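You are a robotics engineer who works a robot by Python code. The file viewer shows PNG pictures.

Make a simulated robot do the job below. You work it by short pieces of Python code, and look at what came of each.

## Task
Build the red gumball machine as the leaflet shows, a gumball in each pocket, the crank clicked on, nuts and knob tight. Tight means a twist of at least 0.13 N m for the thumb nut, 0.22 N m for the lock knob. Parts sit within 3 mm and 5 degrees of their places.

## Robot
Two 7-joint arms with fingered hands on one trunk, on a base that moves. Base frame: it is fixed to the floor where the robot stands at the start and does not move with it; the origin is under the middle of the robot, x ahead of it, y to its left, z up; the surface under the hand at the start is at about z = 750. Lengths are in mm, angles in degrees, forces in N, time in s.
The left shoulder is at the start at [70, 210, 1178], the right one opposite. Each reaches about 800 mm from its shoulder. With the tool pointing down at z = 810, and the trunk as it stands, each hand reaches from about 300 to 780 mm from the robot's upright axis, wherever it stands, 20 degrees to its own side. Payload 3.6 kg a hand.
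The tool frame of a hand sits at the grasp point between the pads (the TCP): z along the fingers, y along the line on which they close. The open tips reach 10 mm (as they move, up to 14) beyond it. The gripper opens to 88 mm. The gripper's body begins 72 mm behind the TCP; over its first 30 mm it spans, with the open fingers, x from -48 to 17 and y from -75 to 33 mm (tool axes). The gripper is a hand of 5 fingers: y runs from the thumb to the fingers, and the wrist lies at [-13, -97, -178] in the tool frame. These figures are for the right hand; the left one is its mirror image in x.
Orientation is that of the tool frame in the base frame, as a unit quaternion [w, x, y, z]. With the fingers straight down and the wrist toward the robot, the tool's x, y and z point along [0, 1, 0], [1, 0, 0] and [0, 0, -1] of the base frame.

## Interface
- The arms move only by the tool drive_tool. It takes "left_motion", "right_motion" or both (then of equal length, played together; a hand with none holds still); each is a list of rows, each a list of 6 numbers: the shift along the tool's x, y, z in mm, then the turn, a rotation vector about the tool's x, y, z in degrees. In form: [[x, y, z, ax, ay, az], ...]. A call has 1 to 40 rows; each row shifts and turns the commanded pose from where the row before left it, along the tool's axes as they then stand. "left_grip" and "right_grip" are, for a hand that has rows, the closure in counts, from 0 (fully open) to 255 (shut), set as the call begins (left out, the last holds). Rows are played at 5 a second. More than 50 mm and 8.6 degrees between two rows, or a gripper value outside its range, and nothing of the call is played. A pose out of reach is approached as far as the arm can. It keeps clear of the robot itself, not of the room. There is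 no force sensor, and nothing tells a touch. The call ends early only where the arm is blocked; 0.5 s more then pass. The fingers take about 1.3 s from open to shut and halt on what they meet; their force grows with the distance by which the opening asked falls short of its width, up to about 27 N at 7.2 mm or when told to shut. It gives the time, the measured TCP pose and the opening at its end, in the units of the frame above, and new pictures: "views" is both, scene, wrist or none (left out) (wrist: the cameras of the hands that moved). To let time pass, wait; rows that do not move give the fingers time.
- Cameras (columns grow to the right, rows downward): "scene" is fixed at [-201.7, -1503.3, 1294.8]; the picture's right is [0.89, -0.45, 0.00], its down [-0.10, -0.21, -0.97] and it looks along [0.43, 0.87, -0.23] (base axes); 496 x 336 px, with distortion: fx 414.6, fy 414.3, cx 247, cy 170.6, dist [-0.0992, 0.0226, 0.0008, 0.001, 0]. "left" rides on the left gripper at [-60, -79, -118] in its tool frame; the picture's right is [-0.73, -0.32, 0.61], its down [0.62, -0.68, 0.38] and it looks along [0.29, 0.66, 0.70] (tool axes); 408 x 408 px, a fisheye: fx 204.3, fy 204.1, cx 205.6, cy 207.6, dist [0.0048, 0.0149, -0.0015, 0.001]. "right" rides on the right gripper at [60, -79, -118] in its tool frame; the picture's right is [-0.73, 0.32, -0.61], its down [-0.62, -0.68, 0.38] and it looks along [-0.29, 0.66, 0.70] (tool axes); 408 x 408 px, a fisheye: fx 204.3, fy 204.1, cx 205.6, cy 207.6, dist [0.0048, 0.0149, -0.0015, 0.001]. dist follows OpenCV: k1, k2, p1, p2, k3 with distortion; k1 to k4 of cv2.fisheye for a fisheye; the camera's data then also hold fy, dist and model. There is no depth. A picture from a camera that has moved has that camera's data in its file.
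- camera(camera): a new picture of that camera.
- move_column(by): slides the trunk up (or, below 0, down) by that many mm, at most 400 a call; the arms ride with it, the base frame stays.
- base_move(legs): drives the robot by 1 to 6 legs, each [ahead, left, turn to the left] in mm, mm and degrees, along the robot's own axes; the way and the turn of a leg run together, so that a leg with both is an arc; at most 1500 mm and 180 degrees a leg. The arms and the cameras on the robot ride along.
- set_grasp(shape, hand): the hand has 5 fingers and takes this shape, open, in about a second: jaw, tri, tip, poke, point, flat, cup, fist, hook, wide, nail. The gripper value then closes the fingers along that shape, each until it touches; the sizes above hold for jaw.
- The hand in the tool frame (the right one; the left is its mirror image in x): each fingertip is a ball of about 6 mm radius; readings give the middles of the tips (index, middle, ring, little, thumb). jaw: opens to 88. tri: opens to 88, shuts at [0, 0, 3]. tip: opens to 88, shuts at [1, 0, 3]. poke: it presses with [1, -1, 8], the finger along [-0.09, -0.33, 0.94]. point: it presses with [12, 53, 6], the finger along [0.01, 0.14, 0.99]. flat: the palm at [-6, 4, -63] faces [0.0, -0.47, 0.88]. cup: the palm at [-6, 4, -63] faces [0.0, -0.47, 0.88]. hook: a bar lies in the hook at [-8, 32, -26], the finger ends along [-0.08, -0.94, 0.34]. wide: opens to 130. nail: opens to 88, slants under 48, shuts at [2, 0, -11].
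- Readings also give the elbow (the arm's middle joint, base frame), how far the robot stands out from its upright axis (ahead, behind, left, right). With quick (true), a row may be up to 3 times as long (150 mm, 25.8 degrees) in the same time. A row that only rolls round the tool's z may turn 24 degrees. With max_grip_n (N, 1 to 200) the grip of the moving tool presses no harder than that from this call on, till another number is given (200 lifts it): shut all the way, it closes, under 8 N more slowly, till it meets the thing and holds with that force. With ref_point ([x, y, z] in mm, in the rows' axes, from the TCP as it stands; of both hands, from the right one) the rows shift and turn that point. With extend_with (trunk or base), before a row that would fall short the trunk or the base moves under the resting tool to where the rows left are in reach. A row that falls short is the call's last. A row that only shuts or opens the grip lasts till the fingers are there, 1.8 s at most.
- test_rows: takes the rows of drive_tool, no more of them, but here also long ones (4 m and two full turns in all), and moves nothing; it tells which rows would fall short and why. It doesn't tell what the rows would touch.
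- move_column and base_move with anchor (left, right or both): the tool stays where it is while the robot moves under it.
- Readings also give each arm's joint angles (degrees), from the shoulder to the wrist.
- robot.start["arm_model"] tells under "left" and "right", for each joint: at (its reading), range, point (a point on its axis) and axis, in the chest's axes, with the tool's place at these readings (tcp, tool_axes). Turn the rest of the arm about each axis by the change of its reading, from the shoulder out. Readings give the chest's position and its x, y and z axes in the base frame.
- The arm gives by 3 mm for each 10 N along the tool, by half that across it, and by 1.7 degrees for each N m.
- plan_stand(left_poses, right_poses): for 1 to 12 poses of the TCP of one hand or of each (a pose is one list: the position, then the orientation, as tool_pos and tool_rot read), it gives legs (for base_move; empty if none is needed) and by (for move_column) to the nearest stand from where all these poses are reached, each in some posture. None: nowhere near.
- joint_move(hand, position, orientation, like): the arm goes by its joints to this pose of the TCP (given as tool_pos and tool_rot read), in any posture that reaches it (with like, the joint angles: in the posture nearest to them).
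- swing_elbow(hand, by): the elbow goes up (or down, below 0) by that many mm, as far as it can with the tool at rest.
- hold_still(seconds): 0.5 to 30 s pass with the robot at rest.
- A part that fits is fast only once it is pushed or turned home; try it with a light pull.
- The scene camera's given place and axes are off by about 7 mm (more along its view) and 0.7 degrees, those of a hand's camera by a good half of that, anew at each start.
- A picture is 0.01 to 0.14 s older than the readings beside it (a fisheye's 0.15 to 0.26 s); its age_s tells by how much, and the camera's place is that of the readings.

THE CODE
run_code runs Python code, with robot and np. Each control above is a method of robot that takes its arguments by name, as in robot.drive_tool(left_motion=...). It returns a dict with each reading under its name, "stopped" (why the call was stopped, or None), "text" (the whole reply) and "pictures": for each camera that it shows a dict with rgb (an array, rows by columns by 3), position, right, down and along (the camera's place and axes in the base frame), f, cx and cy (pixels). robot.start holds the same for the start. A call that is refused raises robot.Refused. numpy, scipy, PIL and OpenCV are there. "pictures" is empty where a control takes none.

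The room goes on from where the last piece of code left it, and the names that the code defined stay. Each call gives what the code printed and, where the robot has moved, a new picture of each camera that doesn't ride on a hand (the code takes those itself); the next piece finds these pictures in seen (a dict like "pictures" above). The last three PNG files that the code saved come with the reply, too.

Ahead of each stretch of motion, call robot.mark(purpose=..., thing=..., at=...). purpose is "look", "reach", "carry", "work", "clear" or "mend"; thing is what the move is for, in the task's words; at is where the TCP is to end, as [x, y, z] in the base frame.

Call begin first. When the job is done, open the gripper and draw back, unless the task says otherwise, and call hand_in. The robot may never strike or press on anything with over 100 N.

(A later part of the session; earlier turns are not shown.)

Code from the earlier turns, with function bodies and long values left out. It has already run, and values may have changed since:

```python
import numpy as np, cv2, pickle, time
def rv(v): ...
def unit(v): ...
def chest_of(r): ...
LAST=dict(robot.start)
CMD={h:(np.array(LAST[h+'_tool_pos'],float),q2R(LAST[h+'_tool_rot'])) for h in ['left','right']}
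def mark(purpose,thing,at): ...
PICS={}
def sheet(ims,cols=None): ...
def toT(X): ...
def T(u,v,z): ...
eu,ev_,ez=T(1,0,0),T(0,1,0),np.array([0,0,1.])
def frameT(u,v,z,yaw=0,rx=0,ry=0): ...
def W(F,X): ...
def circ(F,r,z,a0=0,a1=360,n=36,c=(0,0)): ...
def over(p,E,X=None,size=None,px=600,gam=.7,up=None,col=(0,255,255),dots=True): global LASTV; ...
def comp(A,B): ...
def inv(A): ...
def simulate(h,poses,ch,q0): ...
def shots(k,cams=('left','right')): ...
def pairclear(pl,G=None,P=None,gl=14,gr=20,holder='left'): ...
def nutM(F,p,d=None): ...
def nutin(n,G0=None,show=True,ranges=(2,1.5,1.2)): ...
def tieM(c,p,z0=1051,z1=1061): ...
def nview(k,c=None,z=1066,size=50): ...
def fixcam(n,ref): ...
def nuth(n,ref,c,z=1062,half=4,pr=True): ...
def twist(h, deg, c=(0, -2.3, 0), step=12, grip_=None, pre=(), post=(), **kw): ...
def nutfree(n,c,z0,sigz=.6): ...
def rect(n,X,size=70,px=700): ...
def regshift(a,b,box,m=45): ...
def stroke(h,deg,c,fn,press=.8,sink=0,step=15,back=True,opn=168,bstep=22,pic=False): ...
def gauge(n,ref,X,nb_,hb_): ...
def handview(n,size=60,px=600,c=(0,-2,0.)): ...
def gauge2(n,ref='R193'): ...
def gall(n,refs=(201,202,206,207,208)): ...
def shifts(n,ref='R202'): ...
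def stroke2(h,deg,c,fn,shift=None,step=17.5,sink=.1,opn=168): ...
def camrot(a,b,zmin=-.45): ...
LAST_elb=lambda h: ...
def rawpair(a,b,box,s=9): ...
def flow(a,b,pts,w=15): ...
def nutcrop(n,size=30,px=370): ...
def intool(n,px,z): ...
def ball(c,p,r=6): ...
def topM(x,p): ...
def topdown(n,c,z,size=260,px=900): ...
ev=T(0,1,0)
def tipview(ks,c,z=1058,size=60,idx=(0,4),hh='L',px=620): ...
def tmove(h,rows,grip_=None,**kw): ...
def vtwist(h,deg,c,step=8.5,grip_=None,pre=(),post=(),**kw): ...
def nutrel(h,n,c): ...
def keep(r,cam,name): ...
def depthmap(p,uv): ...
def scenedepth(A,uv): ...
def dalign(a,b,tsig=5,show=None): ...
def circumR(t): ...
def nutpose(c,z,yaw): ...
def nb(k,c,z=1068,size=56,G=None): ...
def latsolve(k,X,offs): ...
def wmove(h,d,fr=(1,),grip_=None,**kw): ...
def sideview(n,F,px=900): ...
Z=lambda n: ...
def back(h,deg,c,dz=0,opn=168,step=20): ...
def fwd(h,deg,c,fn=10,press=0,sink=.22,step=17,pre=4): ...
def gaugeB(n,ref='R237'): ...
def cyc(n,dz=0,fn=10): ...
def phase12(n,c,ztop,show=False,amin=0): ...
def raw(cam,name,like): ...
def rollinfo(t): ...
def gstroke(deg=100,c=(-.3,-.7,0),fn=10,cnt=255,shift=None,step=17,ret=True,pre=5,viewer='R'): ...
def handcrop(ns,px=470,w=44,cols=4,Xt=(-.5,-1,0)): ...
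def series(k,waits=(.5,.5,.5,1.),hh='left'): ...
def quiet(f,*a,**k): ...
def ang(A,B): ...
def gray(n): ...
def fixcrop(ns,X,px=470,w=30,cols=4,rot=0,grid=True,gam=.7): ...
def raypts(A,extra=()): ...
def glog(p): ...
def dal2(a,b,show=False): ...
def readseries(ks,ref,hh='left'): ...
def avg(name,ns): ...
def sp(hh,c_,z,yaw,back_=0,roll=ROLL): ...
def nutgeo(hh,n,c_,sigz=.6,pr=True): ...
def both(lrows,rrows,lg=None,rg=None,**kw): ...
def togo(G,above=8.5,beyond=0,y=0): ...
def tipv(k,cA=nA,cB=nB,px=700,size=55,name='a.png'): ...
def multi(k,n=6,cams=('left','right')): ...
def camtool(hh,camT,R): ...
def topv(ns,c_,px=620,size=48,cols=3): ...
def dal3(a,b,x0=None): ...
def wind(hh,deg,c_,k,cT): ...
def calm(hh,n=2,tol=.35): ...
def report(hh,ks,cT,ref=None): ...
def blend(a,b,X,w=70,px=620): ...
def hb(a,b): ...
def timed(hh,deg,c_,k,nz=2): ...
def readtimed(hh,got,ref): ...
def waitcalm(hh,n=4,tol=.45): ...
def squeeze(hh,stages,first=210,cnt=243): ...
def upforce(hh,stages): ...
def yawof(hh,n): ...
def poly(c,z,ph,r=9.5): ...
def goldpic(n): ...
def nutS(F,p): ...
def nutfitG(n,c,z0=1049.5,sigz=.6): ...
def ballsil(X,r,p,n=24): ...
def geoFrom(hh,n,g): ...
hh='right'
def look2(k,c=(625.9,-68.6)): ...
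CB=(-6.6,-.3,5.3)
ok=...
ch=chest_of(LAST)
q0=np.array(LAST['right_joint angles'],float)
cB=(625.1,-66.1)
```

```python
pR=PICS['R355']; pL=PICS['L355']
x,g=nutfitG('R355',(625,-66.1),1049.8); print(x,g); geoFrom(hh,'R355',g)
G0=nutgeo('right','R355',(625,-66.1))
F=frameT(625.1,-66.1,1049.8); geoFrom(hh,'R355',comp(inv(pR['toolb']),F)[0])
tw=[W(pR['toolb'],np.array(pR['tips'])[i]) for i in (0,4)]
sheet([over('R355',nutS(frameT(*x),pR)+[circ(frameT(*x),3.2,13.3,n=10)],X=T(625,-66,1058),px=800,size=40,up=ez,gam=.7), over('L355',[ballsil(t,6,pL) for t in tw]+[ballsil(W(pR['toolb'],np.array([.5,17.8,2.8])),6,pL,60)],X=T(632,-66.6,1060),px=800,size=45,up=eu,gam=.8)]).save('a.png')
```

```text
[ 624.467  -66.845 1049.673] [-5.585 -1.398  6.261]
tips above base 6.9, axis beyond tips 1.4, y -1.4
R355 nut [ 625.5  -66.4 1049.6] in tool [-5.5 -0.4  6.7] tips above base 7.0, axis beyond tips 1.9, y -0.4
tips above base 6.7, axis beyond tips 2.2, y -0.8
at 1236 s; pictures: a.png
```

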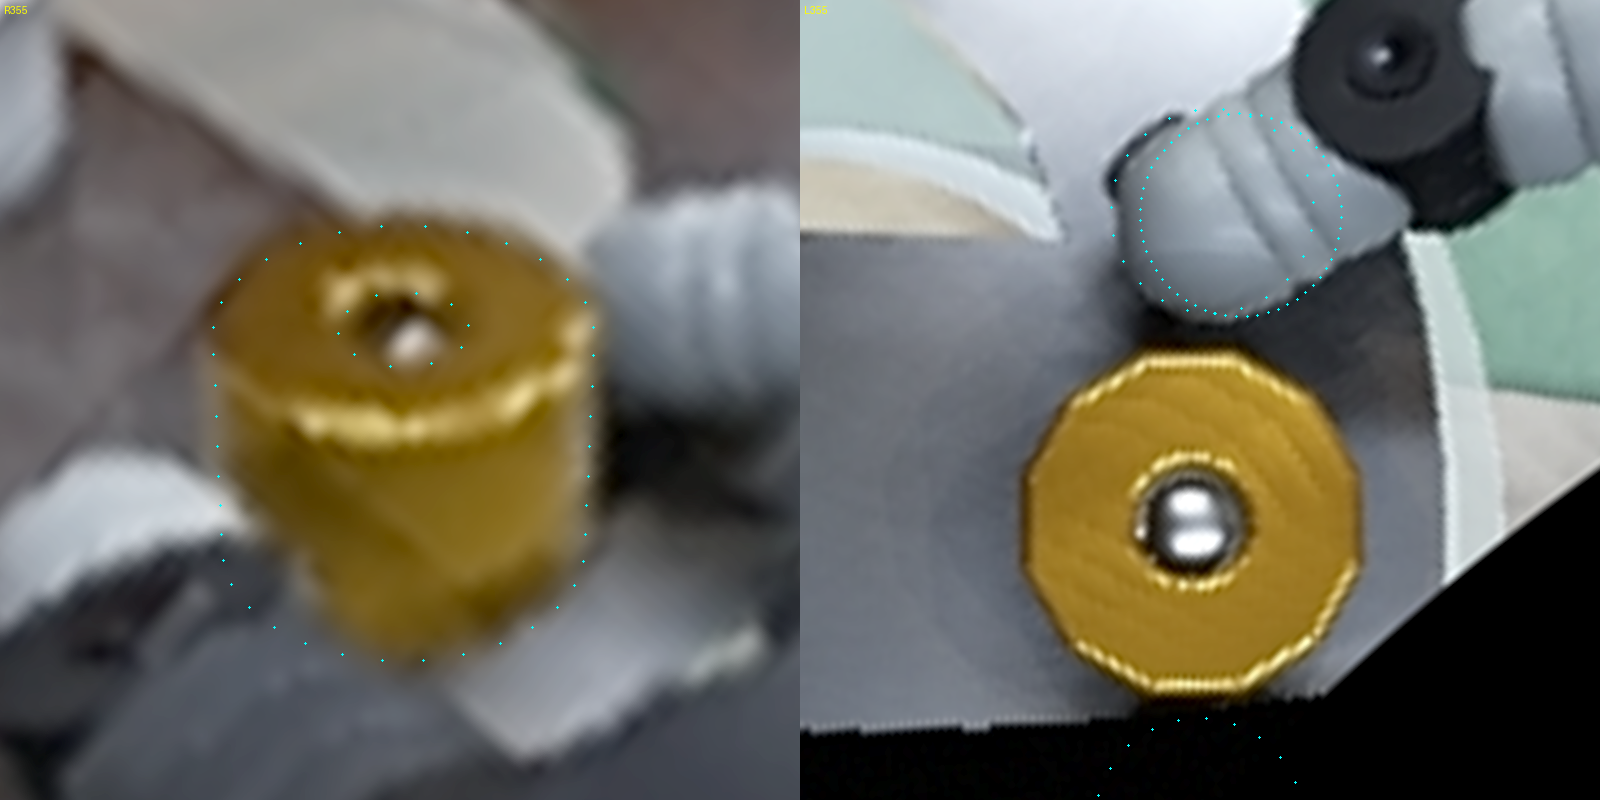

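```python
G=geoFrom(hh,'R355',(-5.5,-.9,6.5)); mv=togo(G,7.9,-.1,-.3); dn=G[2]; print(mv)
turn=yawof(hh,'R355')-(-23.1); print(turn)
c=G[1]-mv     # tool point that is to lie on the nut base
fr=np.array([.2,.3,.3,.2]); rows=[]
Rcur=np.eye(3)
for f in fr:
    rows.append([*(Rcur.T@mv*f),*(dn*turn*f)]); Rcur=Rcur@rv(dn*turn*f)
print(robot.test_rows(right_motion=[list(map(float,r)) for r in rows]+[[0,0,0,*map(float,dn*6)]]*2)['text'])
Pn=sp('right',cB,1057.5,-23,3); Pe=sp('right',cB,1057.5,-36,3)
print(pairclear({'left':[CMD['left']]*2,'right':[Pn,Pe]},gl=25,gr=28))
```

```text
tips above base 6.9, axis beyond tips 1.6, y -0.9
[ 1.539 -0.601  1.335]
20.140048399576433
every row is in reach
right fingertips at the last pose, as now bent (base frame): [[631.0, 142.0, 1058.0], [598.0, 106.0, 1064.0], [593.0, 96.0, 1053.0], [590.0, 88.0, 1045.0], [596.0, 151.0, 1058.0]]
[(60, 999), (58, 999)]
at 1236 s; pictures: scene
```

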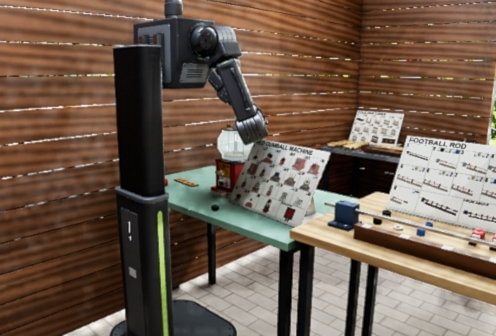

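```python
mark('reach','thumb nut',CMD[hh][0])
tmove(hh,rows+Z(1),178,ref_point=list(map(float,c)))
shots(356)
def state(k,c=(625.1,-66.1),fit=True):
    pR=PICS['R%d'%k]; pL=PICS['L%d'%k]
    ph=phase12('L%d'%k,c,1062.8); y=yawof(hh,'R%d'%k); print('phase',ph,'yaw %.2f'%y,'delta %.1f'%((y-ph[0])%30-15),np.array(pR['tips'])[[0,4]].tolist(),np.round(pR['q']))
    c=ph[3]; E=[]
    F=frameT(c[0],c[1],1049.8); print('top:',end=' '); geoFrom(hh,'R%d'%k,comp(inv(pR['toolb']),F)[0])
    if fit:
        x,g=nutfitG('R%d'%k,c,1049.8); print('gold:',end=' '); geoFrom(hh,'R%d'%k,g); nutgeo('right','R%d'%k,c); E=nutS(frameT(*x),pR)+[circ(frameT(*x),3.2,13.3,n=10)]
    tw=[W(pR['toolb'],np.array(pR['tips'])[i]) for i in (0,4)]
    sheet([over('R%d'%k,E,X=T(c[0],c[1],1058),px=800,size=45,up=ez,gam=.7), over('L%d'%k,[ballsil(t,6,pL) for t in tw],X=T(c[0]+3,c[1],1060),px=800,size=50,up=toT(pR['toolb'][1][:,1])[0]*eu+toT(pR['toolb'][1][:,1])[1]*ev,gam=.8)]).save('a.png')
state(356)
```

```text
right eul [-23.5  71.9   0.3] err tool [-0.5 -1.4  1.1] rot [-0.07 -0.09  0.08] gap 24.2 t 1237.3 [-16.   0. -22. 112.  14. -22.  58.] 
   tips [[0.0, 19.1, 4.3], [-6.6, -4.3, -39.7], [-0.5, -19.7, 3.6]]
phase (17.0, 0.103, 0.072, array([625.5, -66. ])) yaw -23.31 delta 4.7 [[0.0, 19.1, 4.3], [-0.5, -19.7, 3.6]] [-17.   0. -22. 112.  14. -22.  58.]
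top: tips above base 8.4, axis beyond tips 0.8, y 0.7
gold: tips above base 8.5, axis beyond tips 0.4, y 1.5
R356 nut [ 625.2  -66.4 1049.4] in tool [-7.7  0.7  5.8] tips above base 8.7, axis beyond tips 0.3, y 0.7
at 1238 s; pictures: scene, a.png
```

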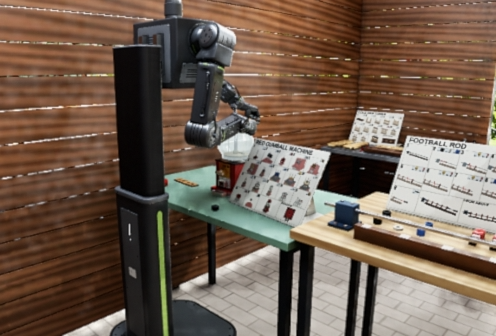

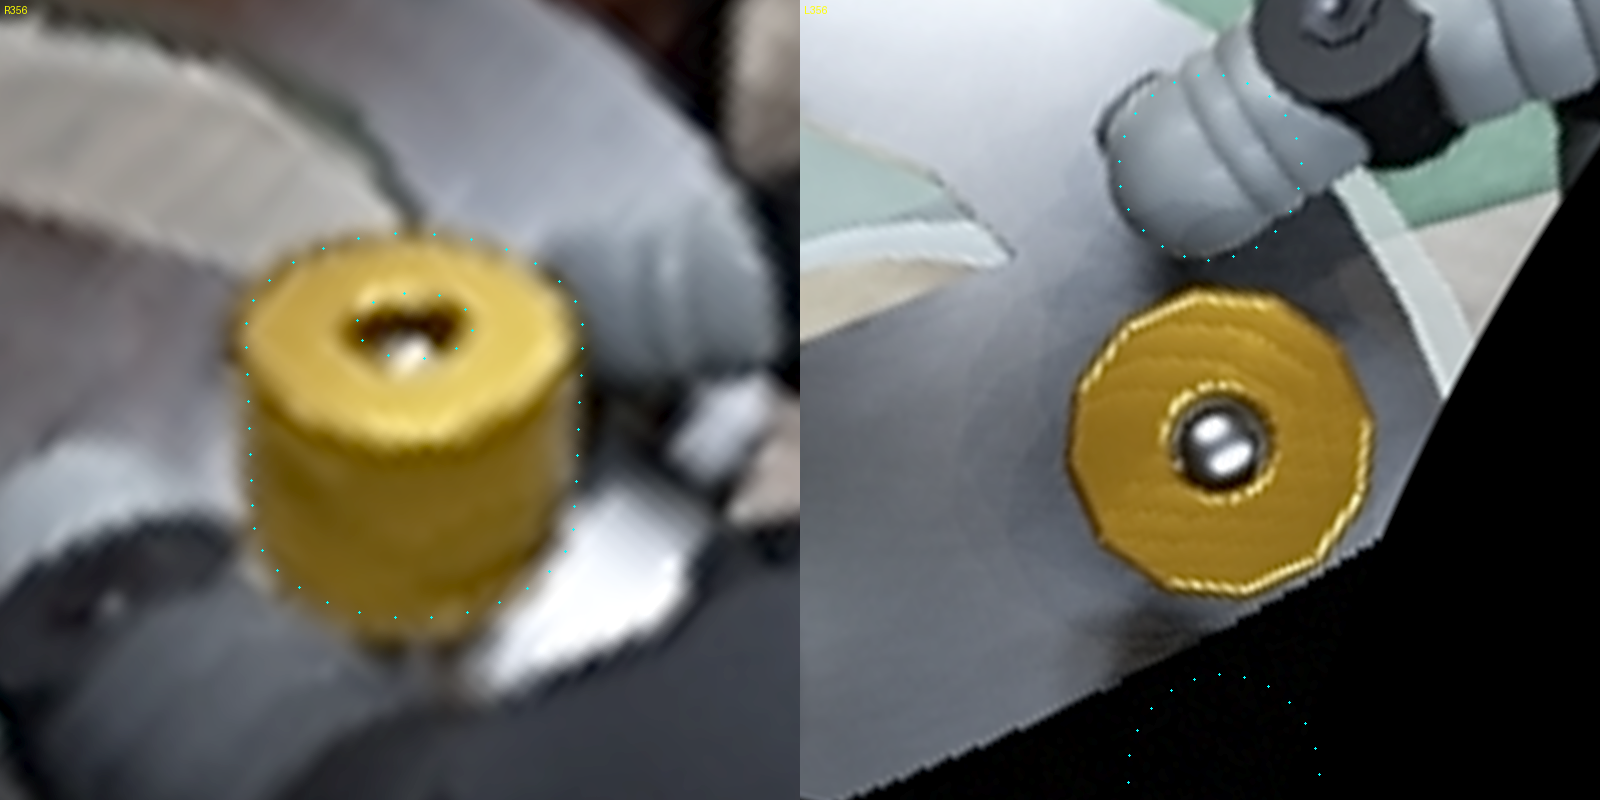

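```python
G=geoFrom(hh,'R356',(-7.7,.7,5.8)); mv=togo(G,7.5,-.4,-.3); dn=G[2]; print(mv)
CB=(-6.7,-.3,4.8)
mark('work','thumb nut',CMD[hh][0])
quiet(tmove,hh,[[*mv*.5,*dn*1.2]]*2+Z(1),190,ref_point=list(CB))
shots(357); state(357)
```

```text
tips above base 8.7, axis beyond tips 0.3, y 0.7
[-0.946  1.002  1.059]
phase (17.0, 0.13, 0.067, array([625.8, -66.1])) yaw -25.74 delta 2.3 [[-0.6, 17.1, 4.1], [0.6, -18.0, 2.7]] [-18.  -2. -22. 112.  10. -22.  61.]
top: tips above base 6.2, axis beyond tips -0.2, y -0.8
gold: tips above base 6.4, axis beyond tips -1.1, y -1.0
R357 nut [ 625.   -66.9 1049.1] in tool [-6.4 -1.2  3.7] tips above base 6.9, axis beyond tips -1.3, y -1.2
at 1239 s; pictures: scene, a.png
```

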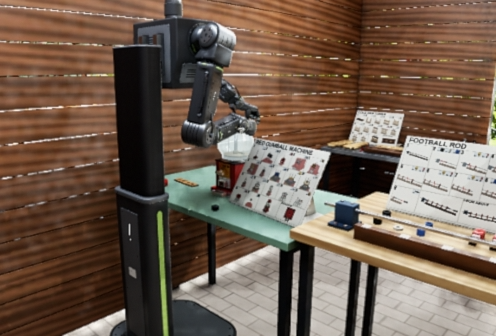

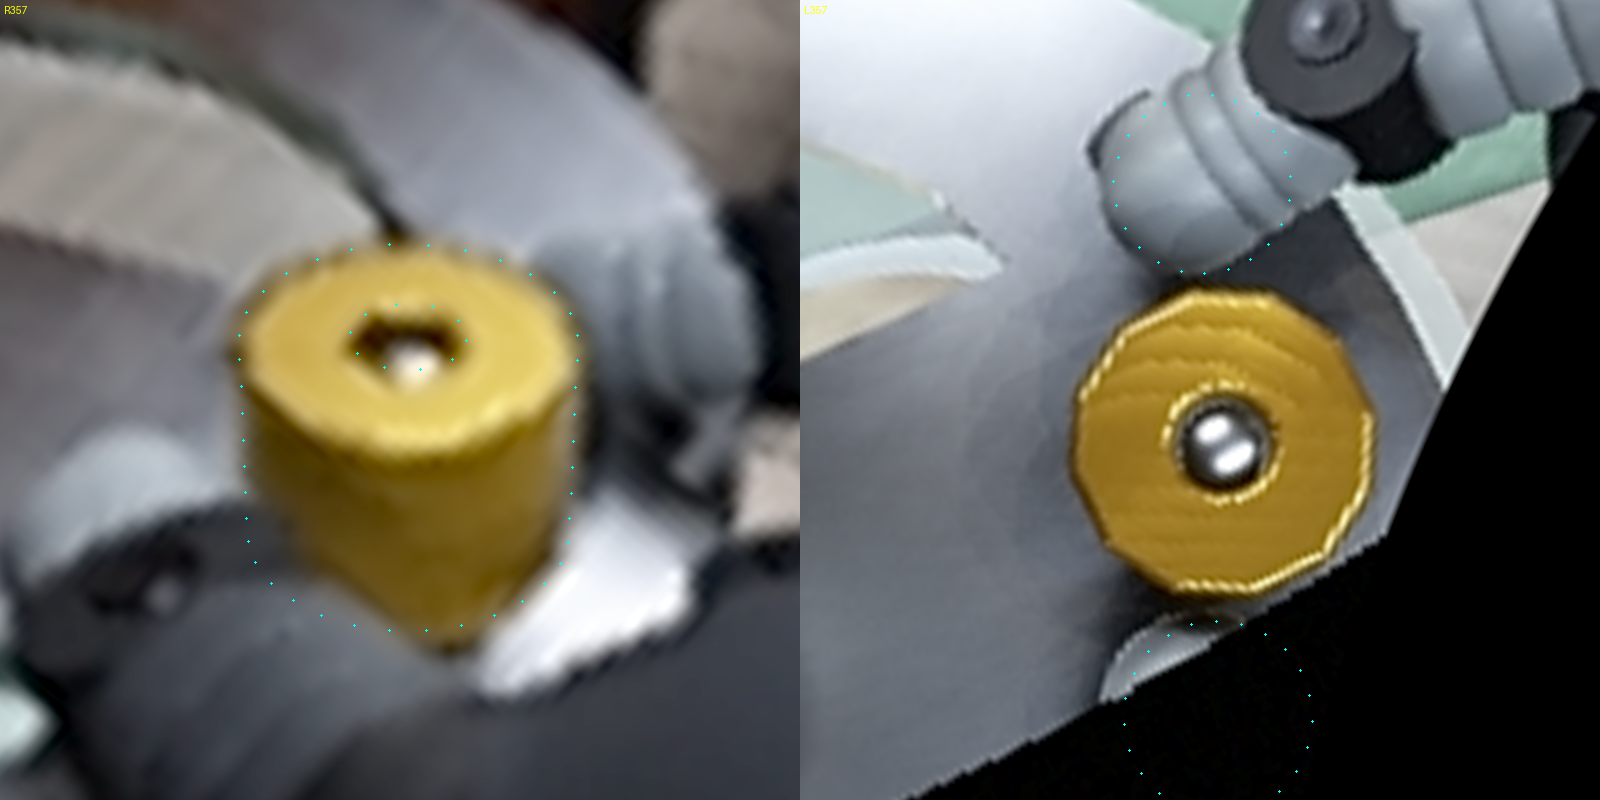

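```python
ok=squeeze(hh,(7,12,18),cnt=248); print(ok)
if not ok: quiet(tmove,hh,Z(1),190)
shots(358); readseries(['358'],'357',hh); state(358,fit=False)
```

```text
gaps [17.7, 17.7] true 13.0
   gaps [16.7, 16.7] true 11.5
   gaps [13.9, 13.9] true 11.4
   gaps [11.0, 10.9] true 10.6
True
358 t -1.0 yaw -0.004(0.003) other -0.001 -> -0.002 Nm rot tool [-0. -0.] TCP [-0.08  0.13 -0.12] other [-0.1   0.11  0.03] | nut [ 3.7 -1.1] R 11.7 V -53 thumb 17
phase (16.2, 0.116, 0.072, array([625.7, -66.1])) yaw -25.75 delta 3.1 [[0.8, 10.2, 3.7], [0.2, -12.3, 2.3]] [-18.  -2. -22. 112.  10. -22.  61.]
top: tips above base 6.1, axis beyond tips -0.1, y -1.1
at 1245 s; pictures: scene, a.png
```

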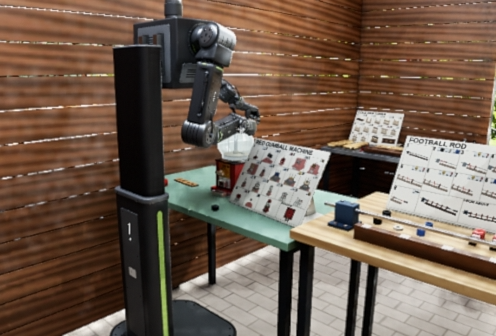

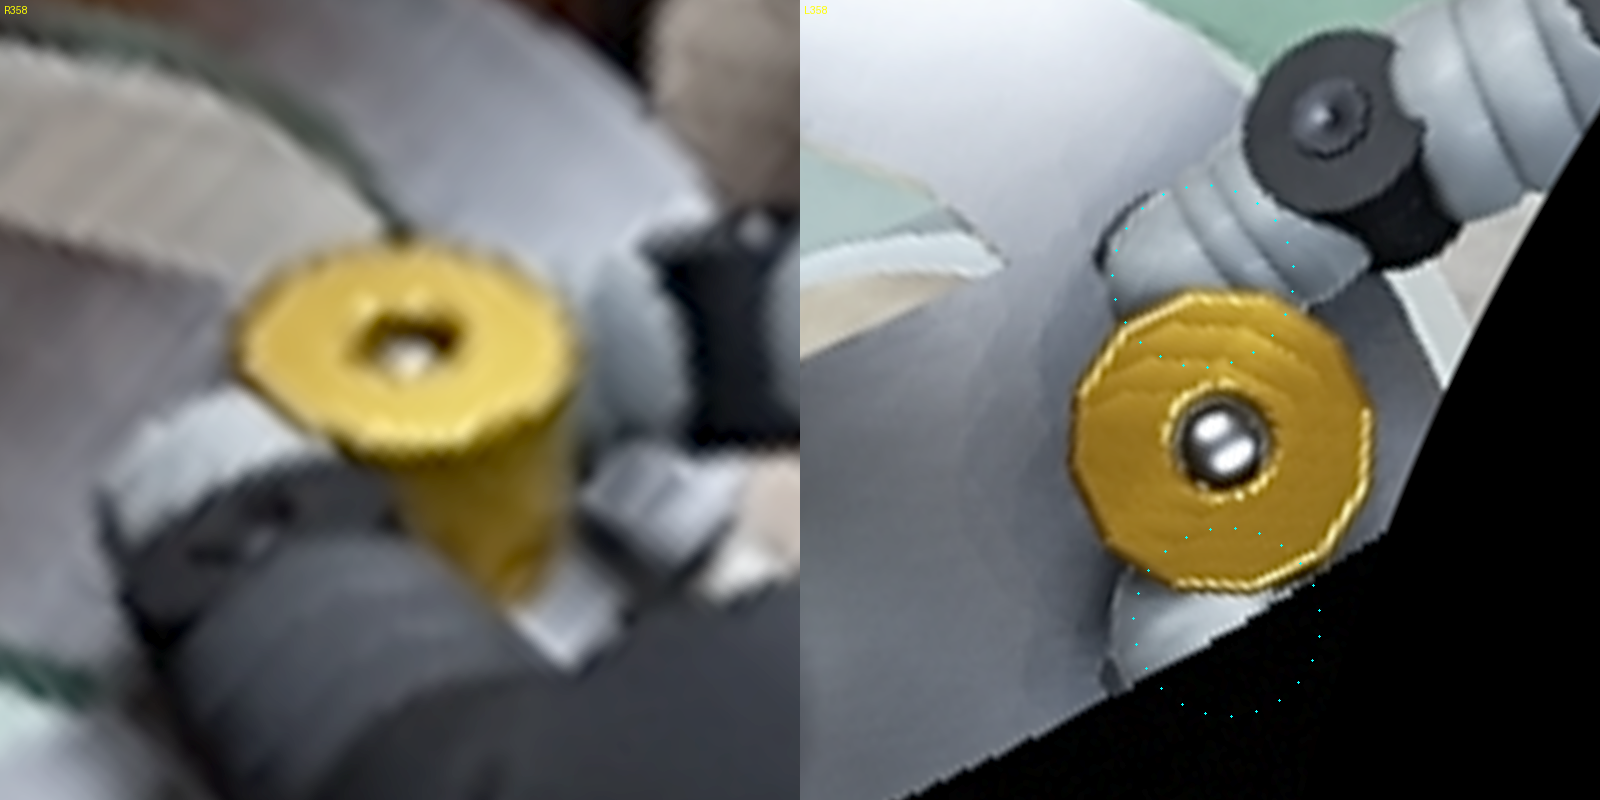

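```python
CB=(-6.4,-.9,4.6)
quiet(vtwist,hh,5,CB,1.7); ok=waitcalm(hh); print(ok)
if not ok: quiet(tmove,hh,Z(1),190)
shots(359); state(359,fit=False)
```

```text
gaps [9.9, 8.9, 8.9] true 6.6
False
phase (15.1, 0.123, 0.074, array([626.4, -65.9])) yaw -30.47 delta -0.6 [[0.1, 17.1, 3.2], [-0.3, -17.7, 3.6]] [-21.  -7. -20. 112.   2. -20.  63.]
top: tips above base 6.4, axis beyond tips -0.8, y -0.5
at 1249 s; pictures: scene, a.png
```

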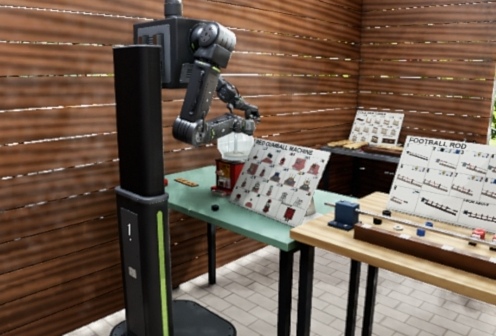

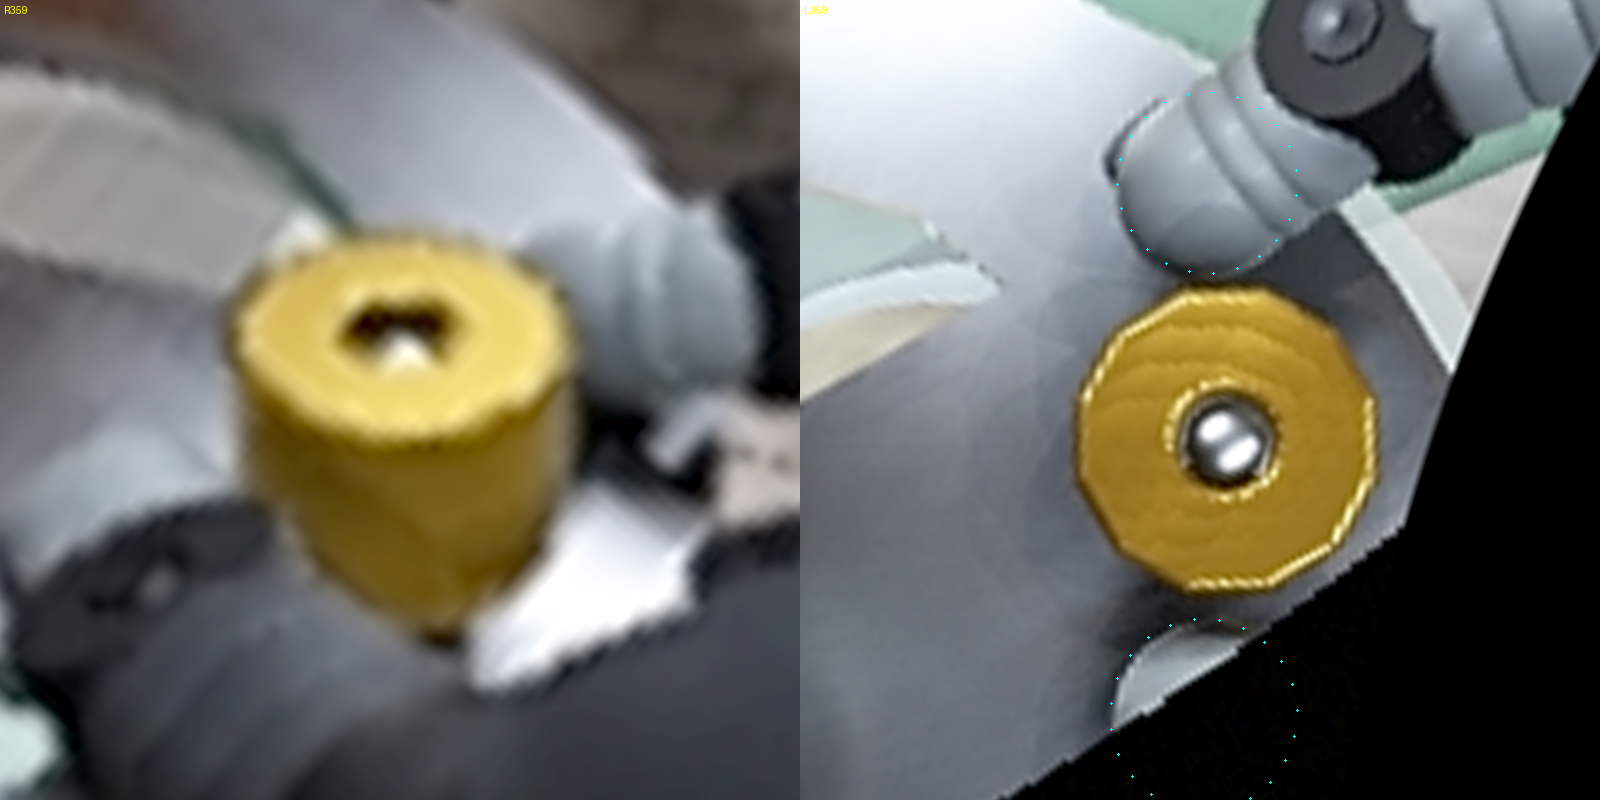

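```python
mark('mend','thumb nut',CMD[hh][0])
R_=PICS['R359']['toolb'][1]; dn=R_.T@np.array([0,0,-1.]); fw=unit(np.array([0,0,1.])-dn*dn[2])
mv=-fw*1.9-dn*.8
quiet(tmove,hh,[[*mv*.5,*dn*-1.4]]*2+Z(1),ref_point=list(CB))
shots(360); state(360)
```

```text
phase (15.0, 0.118, 0.065, array([627.1, -66.6])) yaw -28.08 delta 1.9 [[0.1, 17.1, 3.2], [-0.3, -17.7, 3.6]] [-18.  -2. -23. 113.  -1. -21.  71.]
top: tips above base 7.3, axis beyond tips 2.1, y 0.4
gold: tips above base 7.5, axis beyond tips 1.0, y -0.0
R360 nut [ 626.3  -67.5 1049.1] in tool [-6.8  0.1  6.2] tips above base 8.0, axis beyond tips 1.0, y 0.1
at 1250 s; pictures: scene, a.png
```

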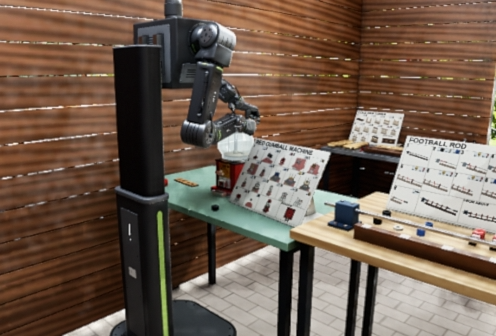

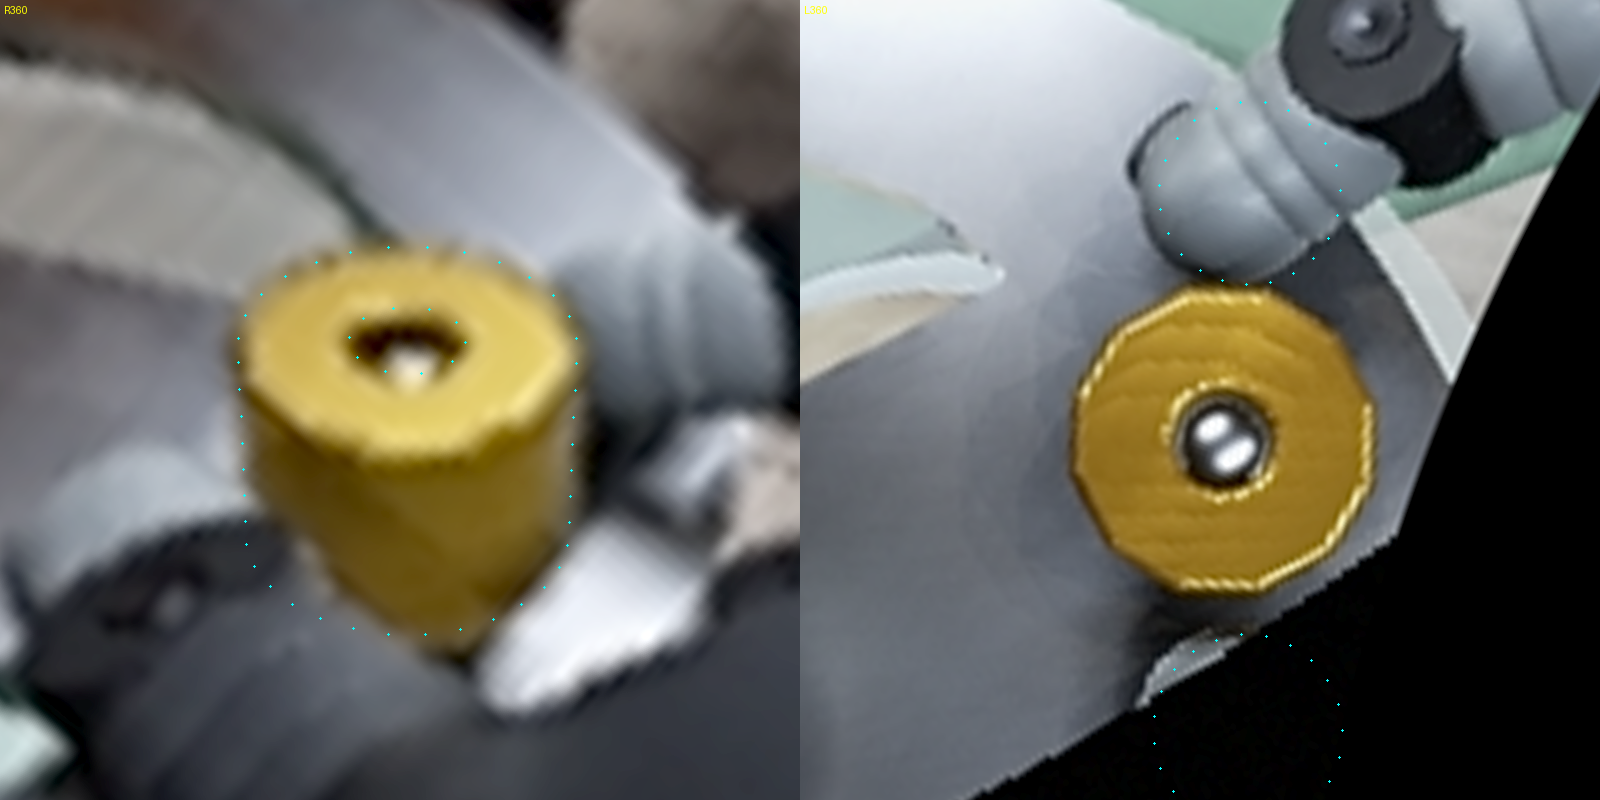

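```python
mark('work','thumb nut',CMD[hh][0])
quiet(tmove,hh,[[*(fw*.5+np.array([0,.4,0])),0,0,0]]+Z(1))
ok=squeeze(hh,(7,12,18),cnt=248); print(ok)
shots(361); state(361,fit=False)
```

```text
gaps [18.4, 18.4] true 14.8
   gaps [16.2, 16.3] true 12.7
   gaps [15.8, 15.8] true 12.7
   gaps [14.4, 14.4] true 12.4
True
phase (15.7, 0.162, 0.067, array([626.3, -66.8])) yaw -27.97 delta 1.3 [[1.5, 11.9, 2.6], [0.0, -12.5, 2.4]] [-18.  -1. -23. 112.  -0. -21.  71.]
top: tips above base 7.0, axis beyond tips 1.4, y -0.1
at 1257 s; pictures: scene, a.png
```

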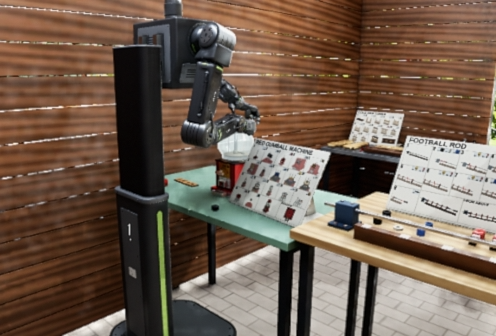

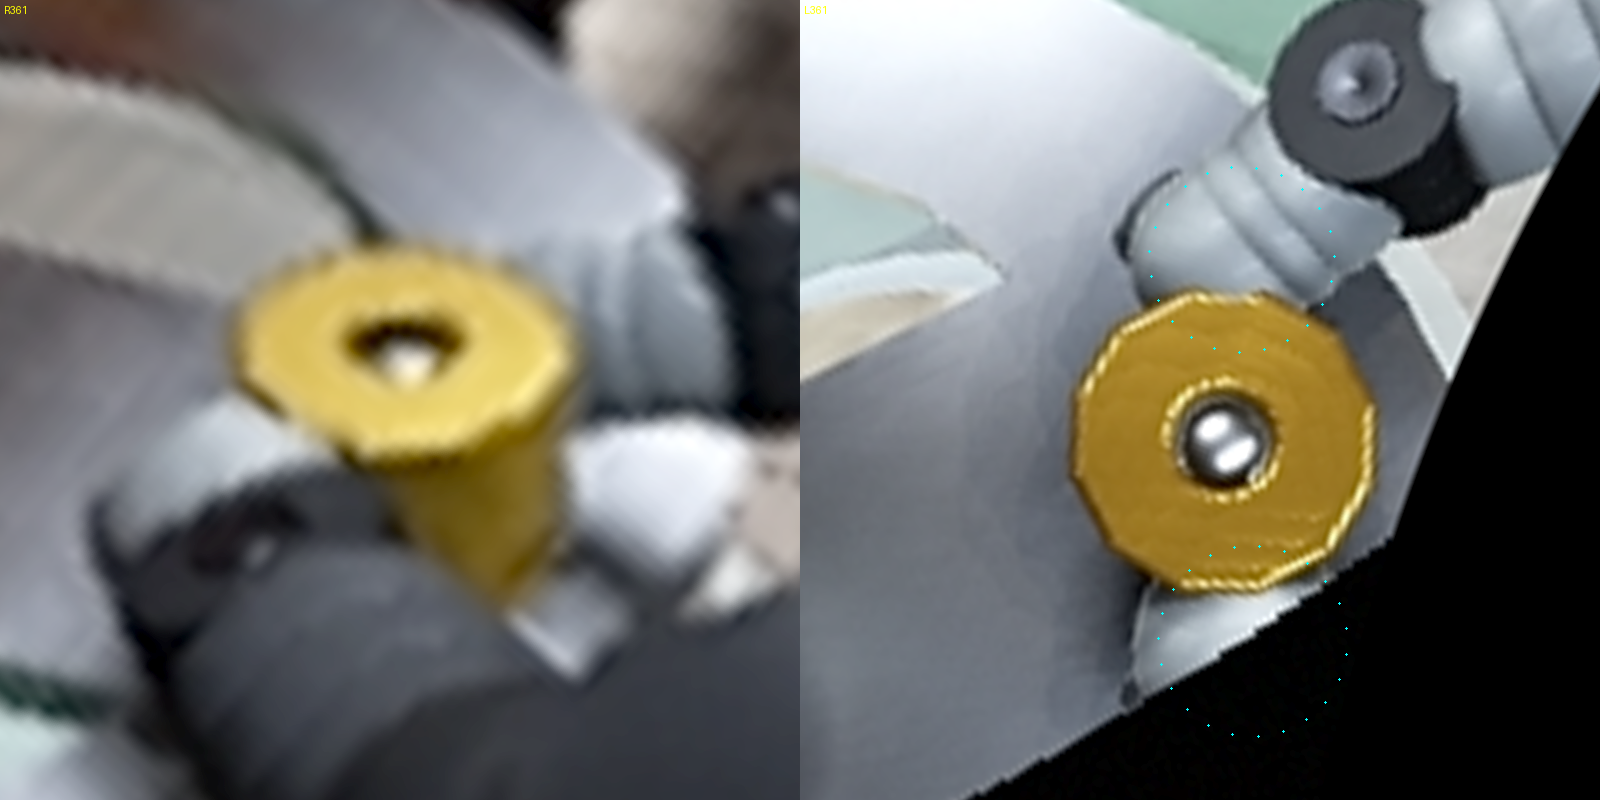

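```python
CB=(-6.3,-.3,5.4)
ok=upforce(hh,(23,)); print(ok,np.array(LAST['right_fingertips'])[[0,4]].tolist())
if ok:
    quiet(vtwist,hh,3.5,CB,1.2); ok=waitcalm(hh); print(ok)
shots(362); state(362,fit=False)
```

```text
gaps [13.8, 13.1, 13.1] true 10.6
True [[0.2, 11.0, 2.7], [0.3, -11.6, 1.8]]
   gaps [13.0, 13.0] true 11.9
True
phase (15.2, 0.113, 0.071, array([626.3, -67. ])) yaw -31.16 delta -1.4 [[0.9, 12.3, 2.4], [0.3, -11.6, 1.8]] [-20.  -4. -23. 112.  -9. -20.  76.]
top: tips above base 7.1, axis beyond tips 0.2, y 0.6
at 1260 s; pictures: scene, a.png
```

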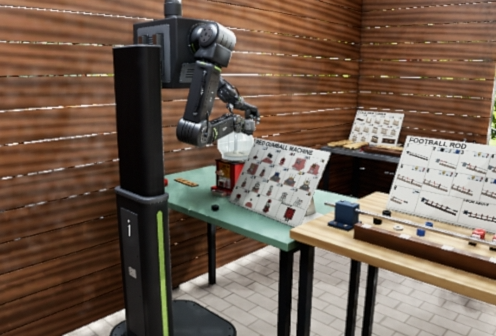

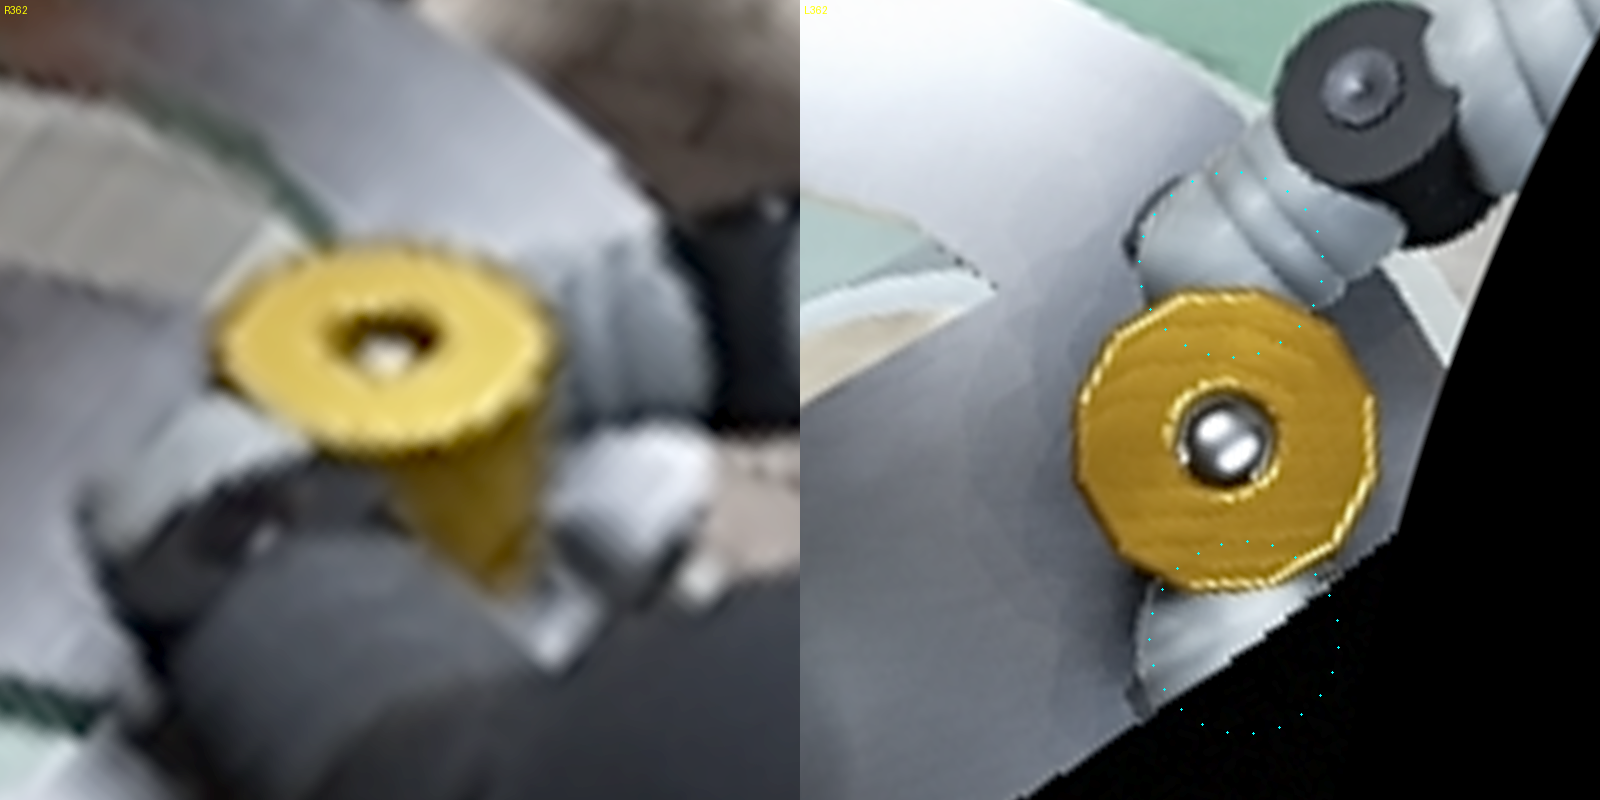

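```python
quiet(vtwist,hh,3.5,CB,1.2); ok=waitcalm(hh); print(ok)
shots(363); state(363,fit=False)
for a,b in (('R361','R362'),('R362','R363')): print(dal3(a,b).round(2))
```

```text
gaps [12.8, 12.9] true 11.9
True
phase (15.4, 0.128, 0.072, array([626.3, -67. ])) yaw -34.57 delta -5.0 [[0.9, 12.3, 2.4], [0.3, -11.6, 1.8]] [-21.  -7. -23. 112. -18. -19.  82.]
top: tips above base 7.7, axis beyond tips 0.7, y 0.2
[-0.1  -0.04  0.31 -0.08 -0.34  0.35]
[-0.14  0.04  0.16 -0.11 -0.21  0.09]
at 1262 s; pictures: scene, a.png
```

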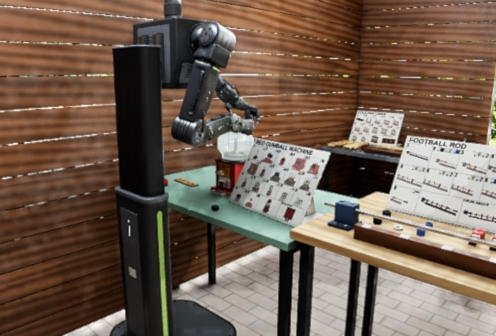

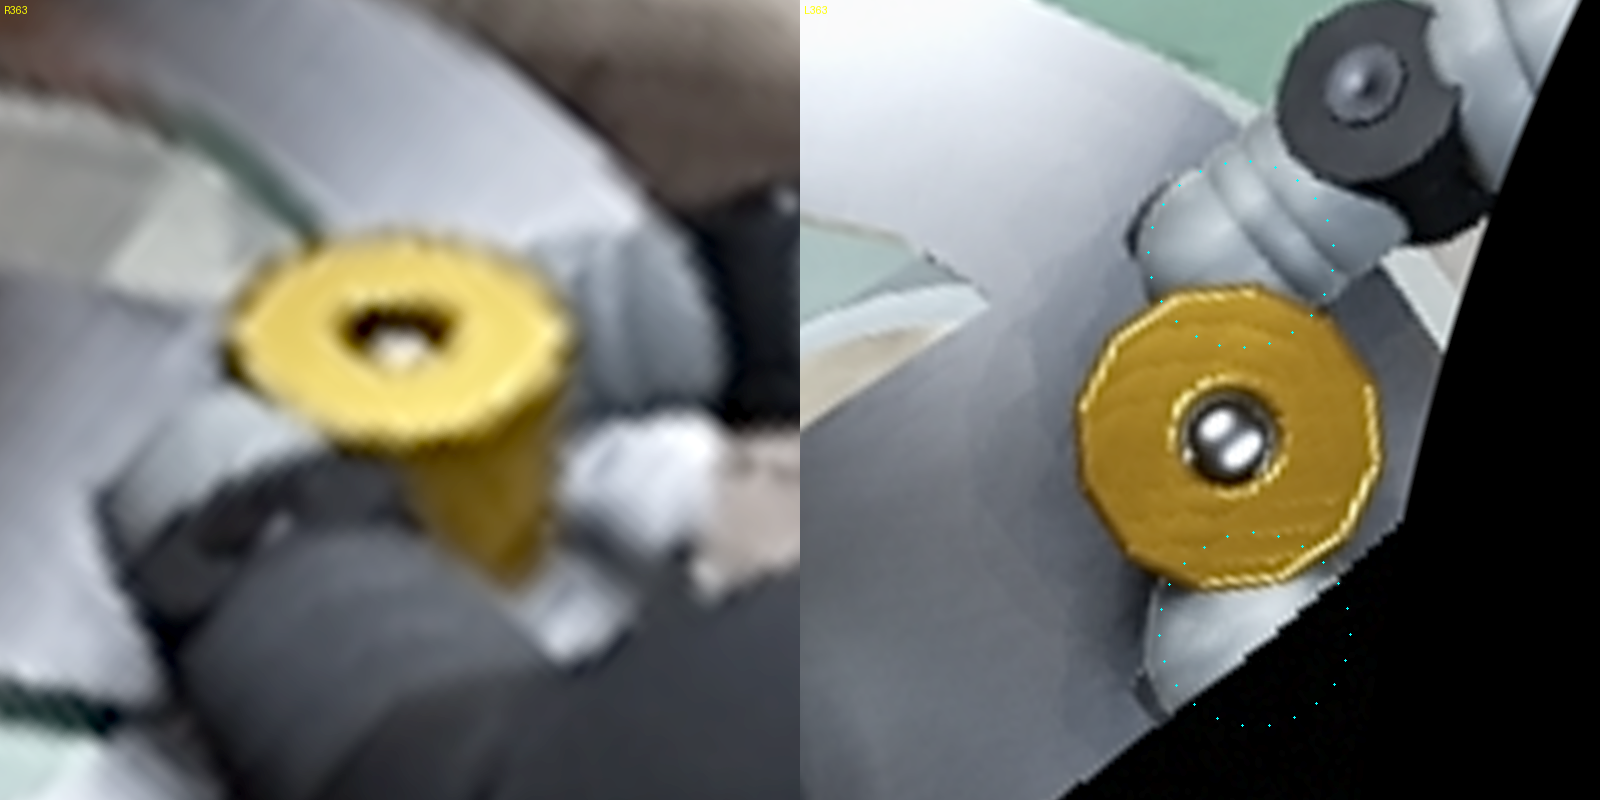

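```python
quiet(tmove,hh,Z(1),190)
shots(364); readseries(['363'],'364',hh); state(364)
```

```text
363 t -1.0 yaw 0.205(0.003) other 0.000 -> 0.120 Nm rot tool [ 0.18 -0.03] TCP [ 0.37 -1.11  0.55] other [ 0.22 -0.48  0.45] | nut [5.3 0.2] R 12.9 V -61 thumb 23
phase (15.1, 0.138, 0.055, array([626.2, -67. ])) yaw -34.79 delta -4.9 [[0.0, 16.8, 2.6], [-0.2, -18.0, 3.1]] [-21.  -7. -23. 112. -18. -19.  82.]
top: tips above base 6.9, axis beyond tips 1.5, y -0.7
gold: tips above base 7.0, axis beyond tips 0.9, y -1.6
R364 nut [ 625.8  -66.9 1049.3] in tool [-6.1 -1.1  6.4] tips above base 7.4, axis beyond tips 1.3, y -1.1
at 1264 s; pictures: scene, a.png
```

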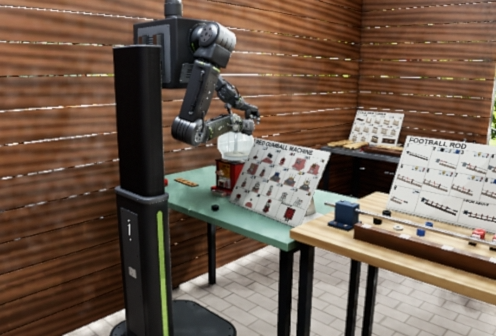

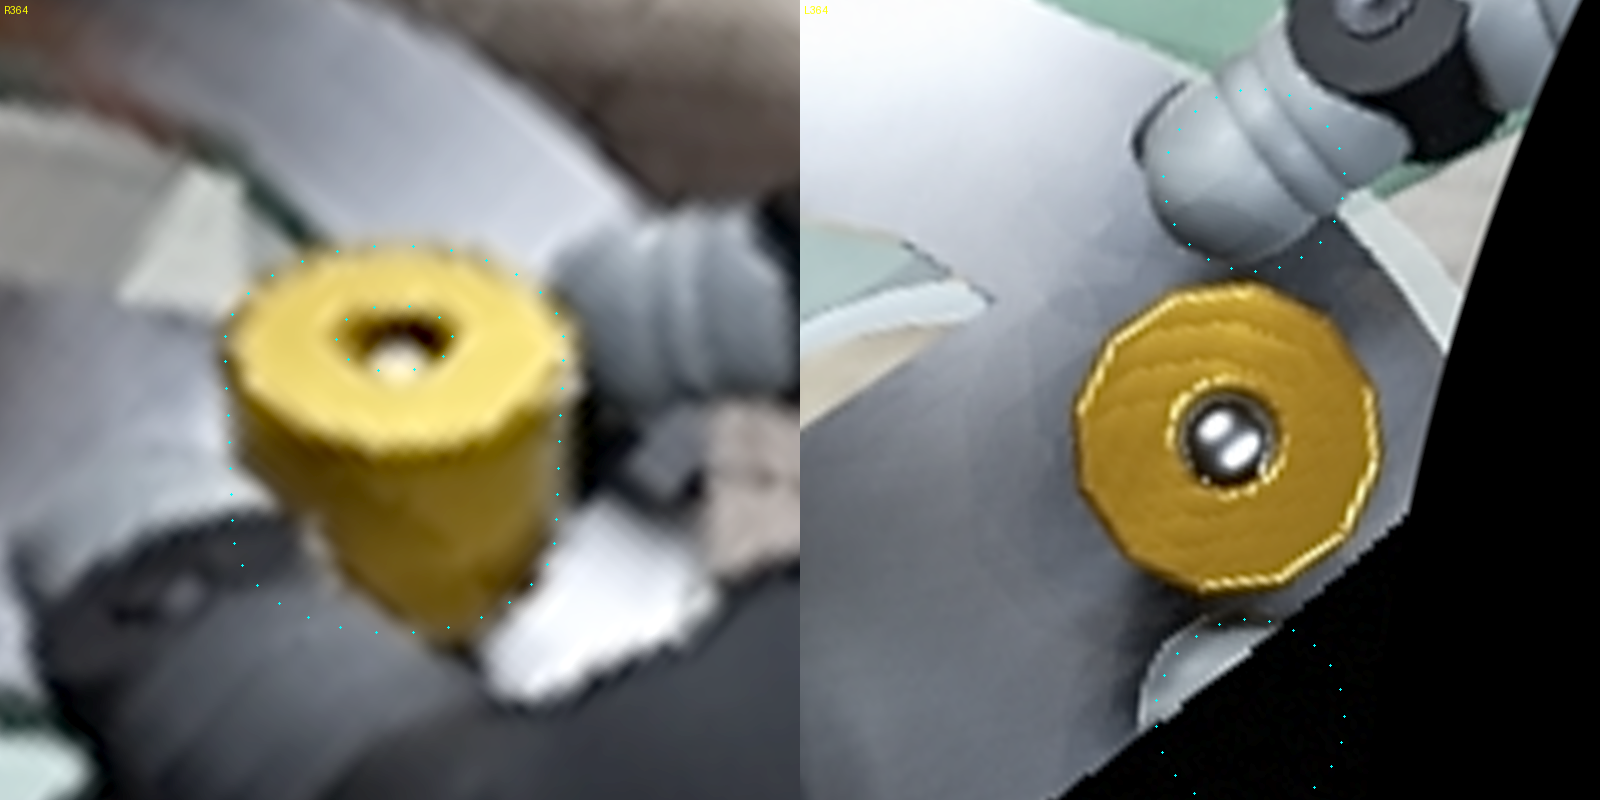

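```python
mark('work','thumb nut',CMD[hh][0])
R_=PICS['R364']['toolb'][1]; dn=R_.T@np.array([0,0,-1.]); fw=unit(np.array([0,0,1.])-dn*dn[2])
mv=fw*.3-dn*.2
quiet(tmove,hh,[[*mv/3,*dn*-8.4/3]]*3+Z(1),ref_point=[-6.1,-.8,6.0])
shots(365); state(365)
```

```text
phase (15.0, 0.112, 0.075, array([626.8, -67. ])) yaw -26.52 delta 3.5 [[0.0, 16.8, 2.6], [-0.2, -18.0, 3.1]] [-15.   5. -28. 112. -10. -21.  86.]
top: tips above base 7.7, axis beyond tips 1.4, y -0.8
gold: tips above base 7.7, axis beyond tips 1.4, y -0.5
R365 nut [ 627.   -67.1 1049.2] in tool [-7.  -0.6  6.7] tips above base 8.3, axis beyond tips 1.3, y -0.6
at 1265 s; pictures: scene, a.png
```

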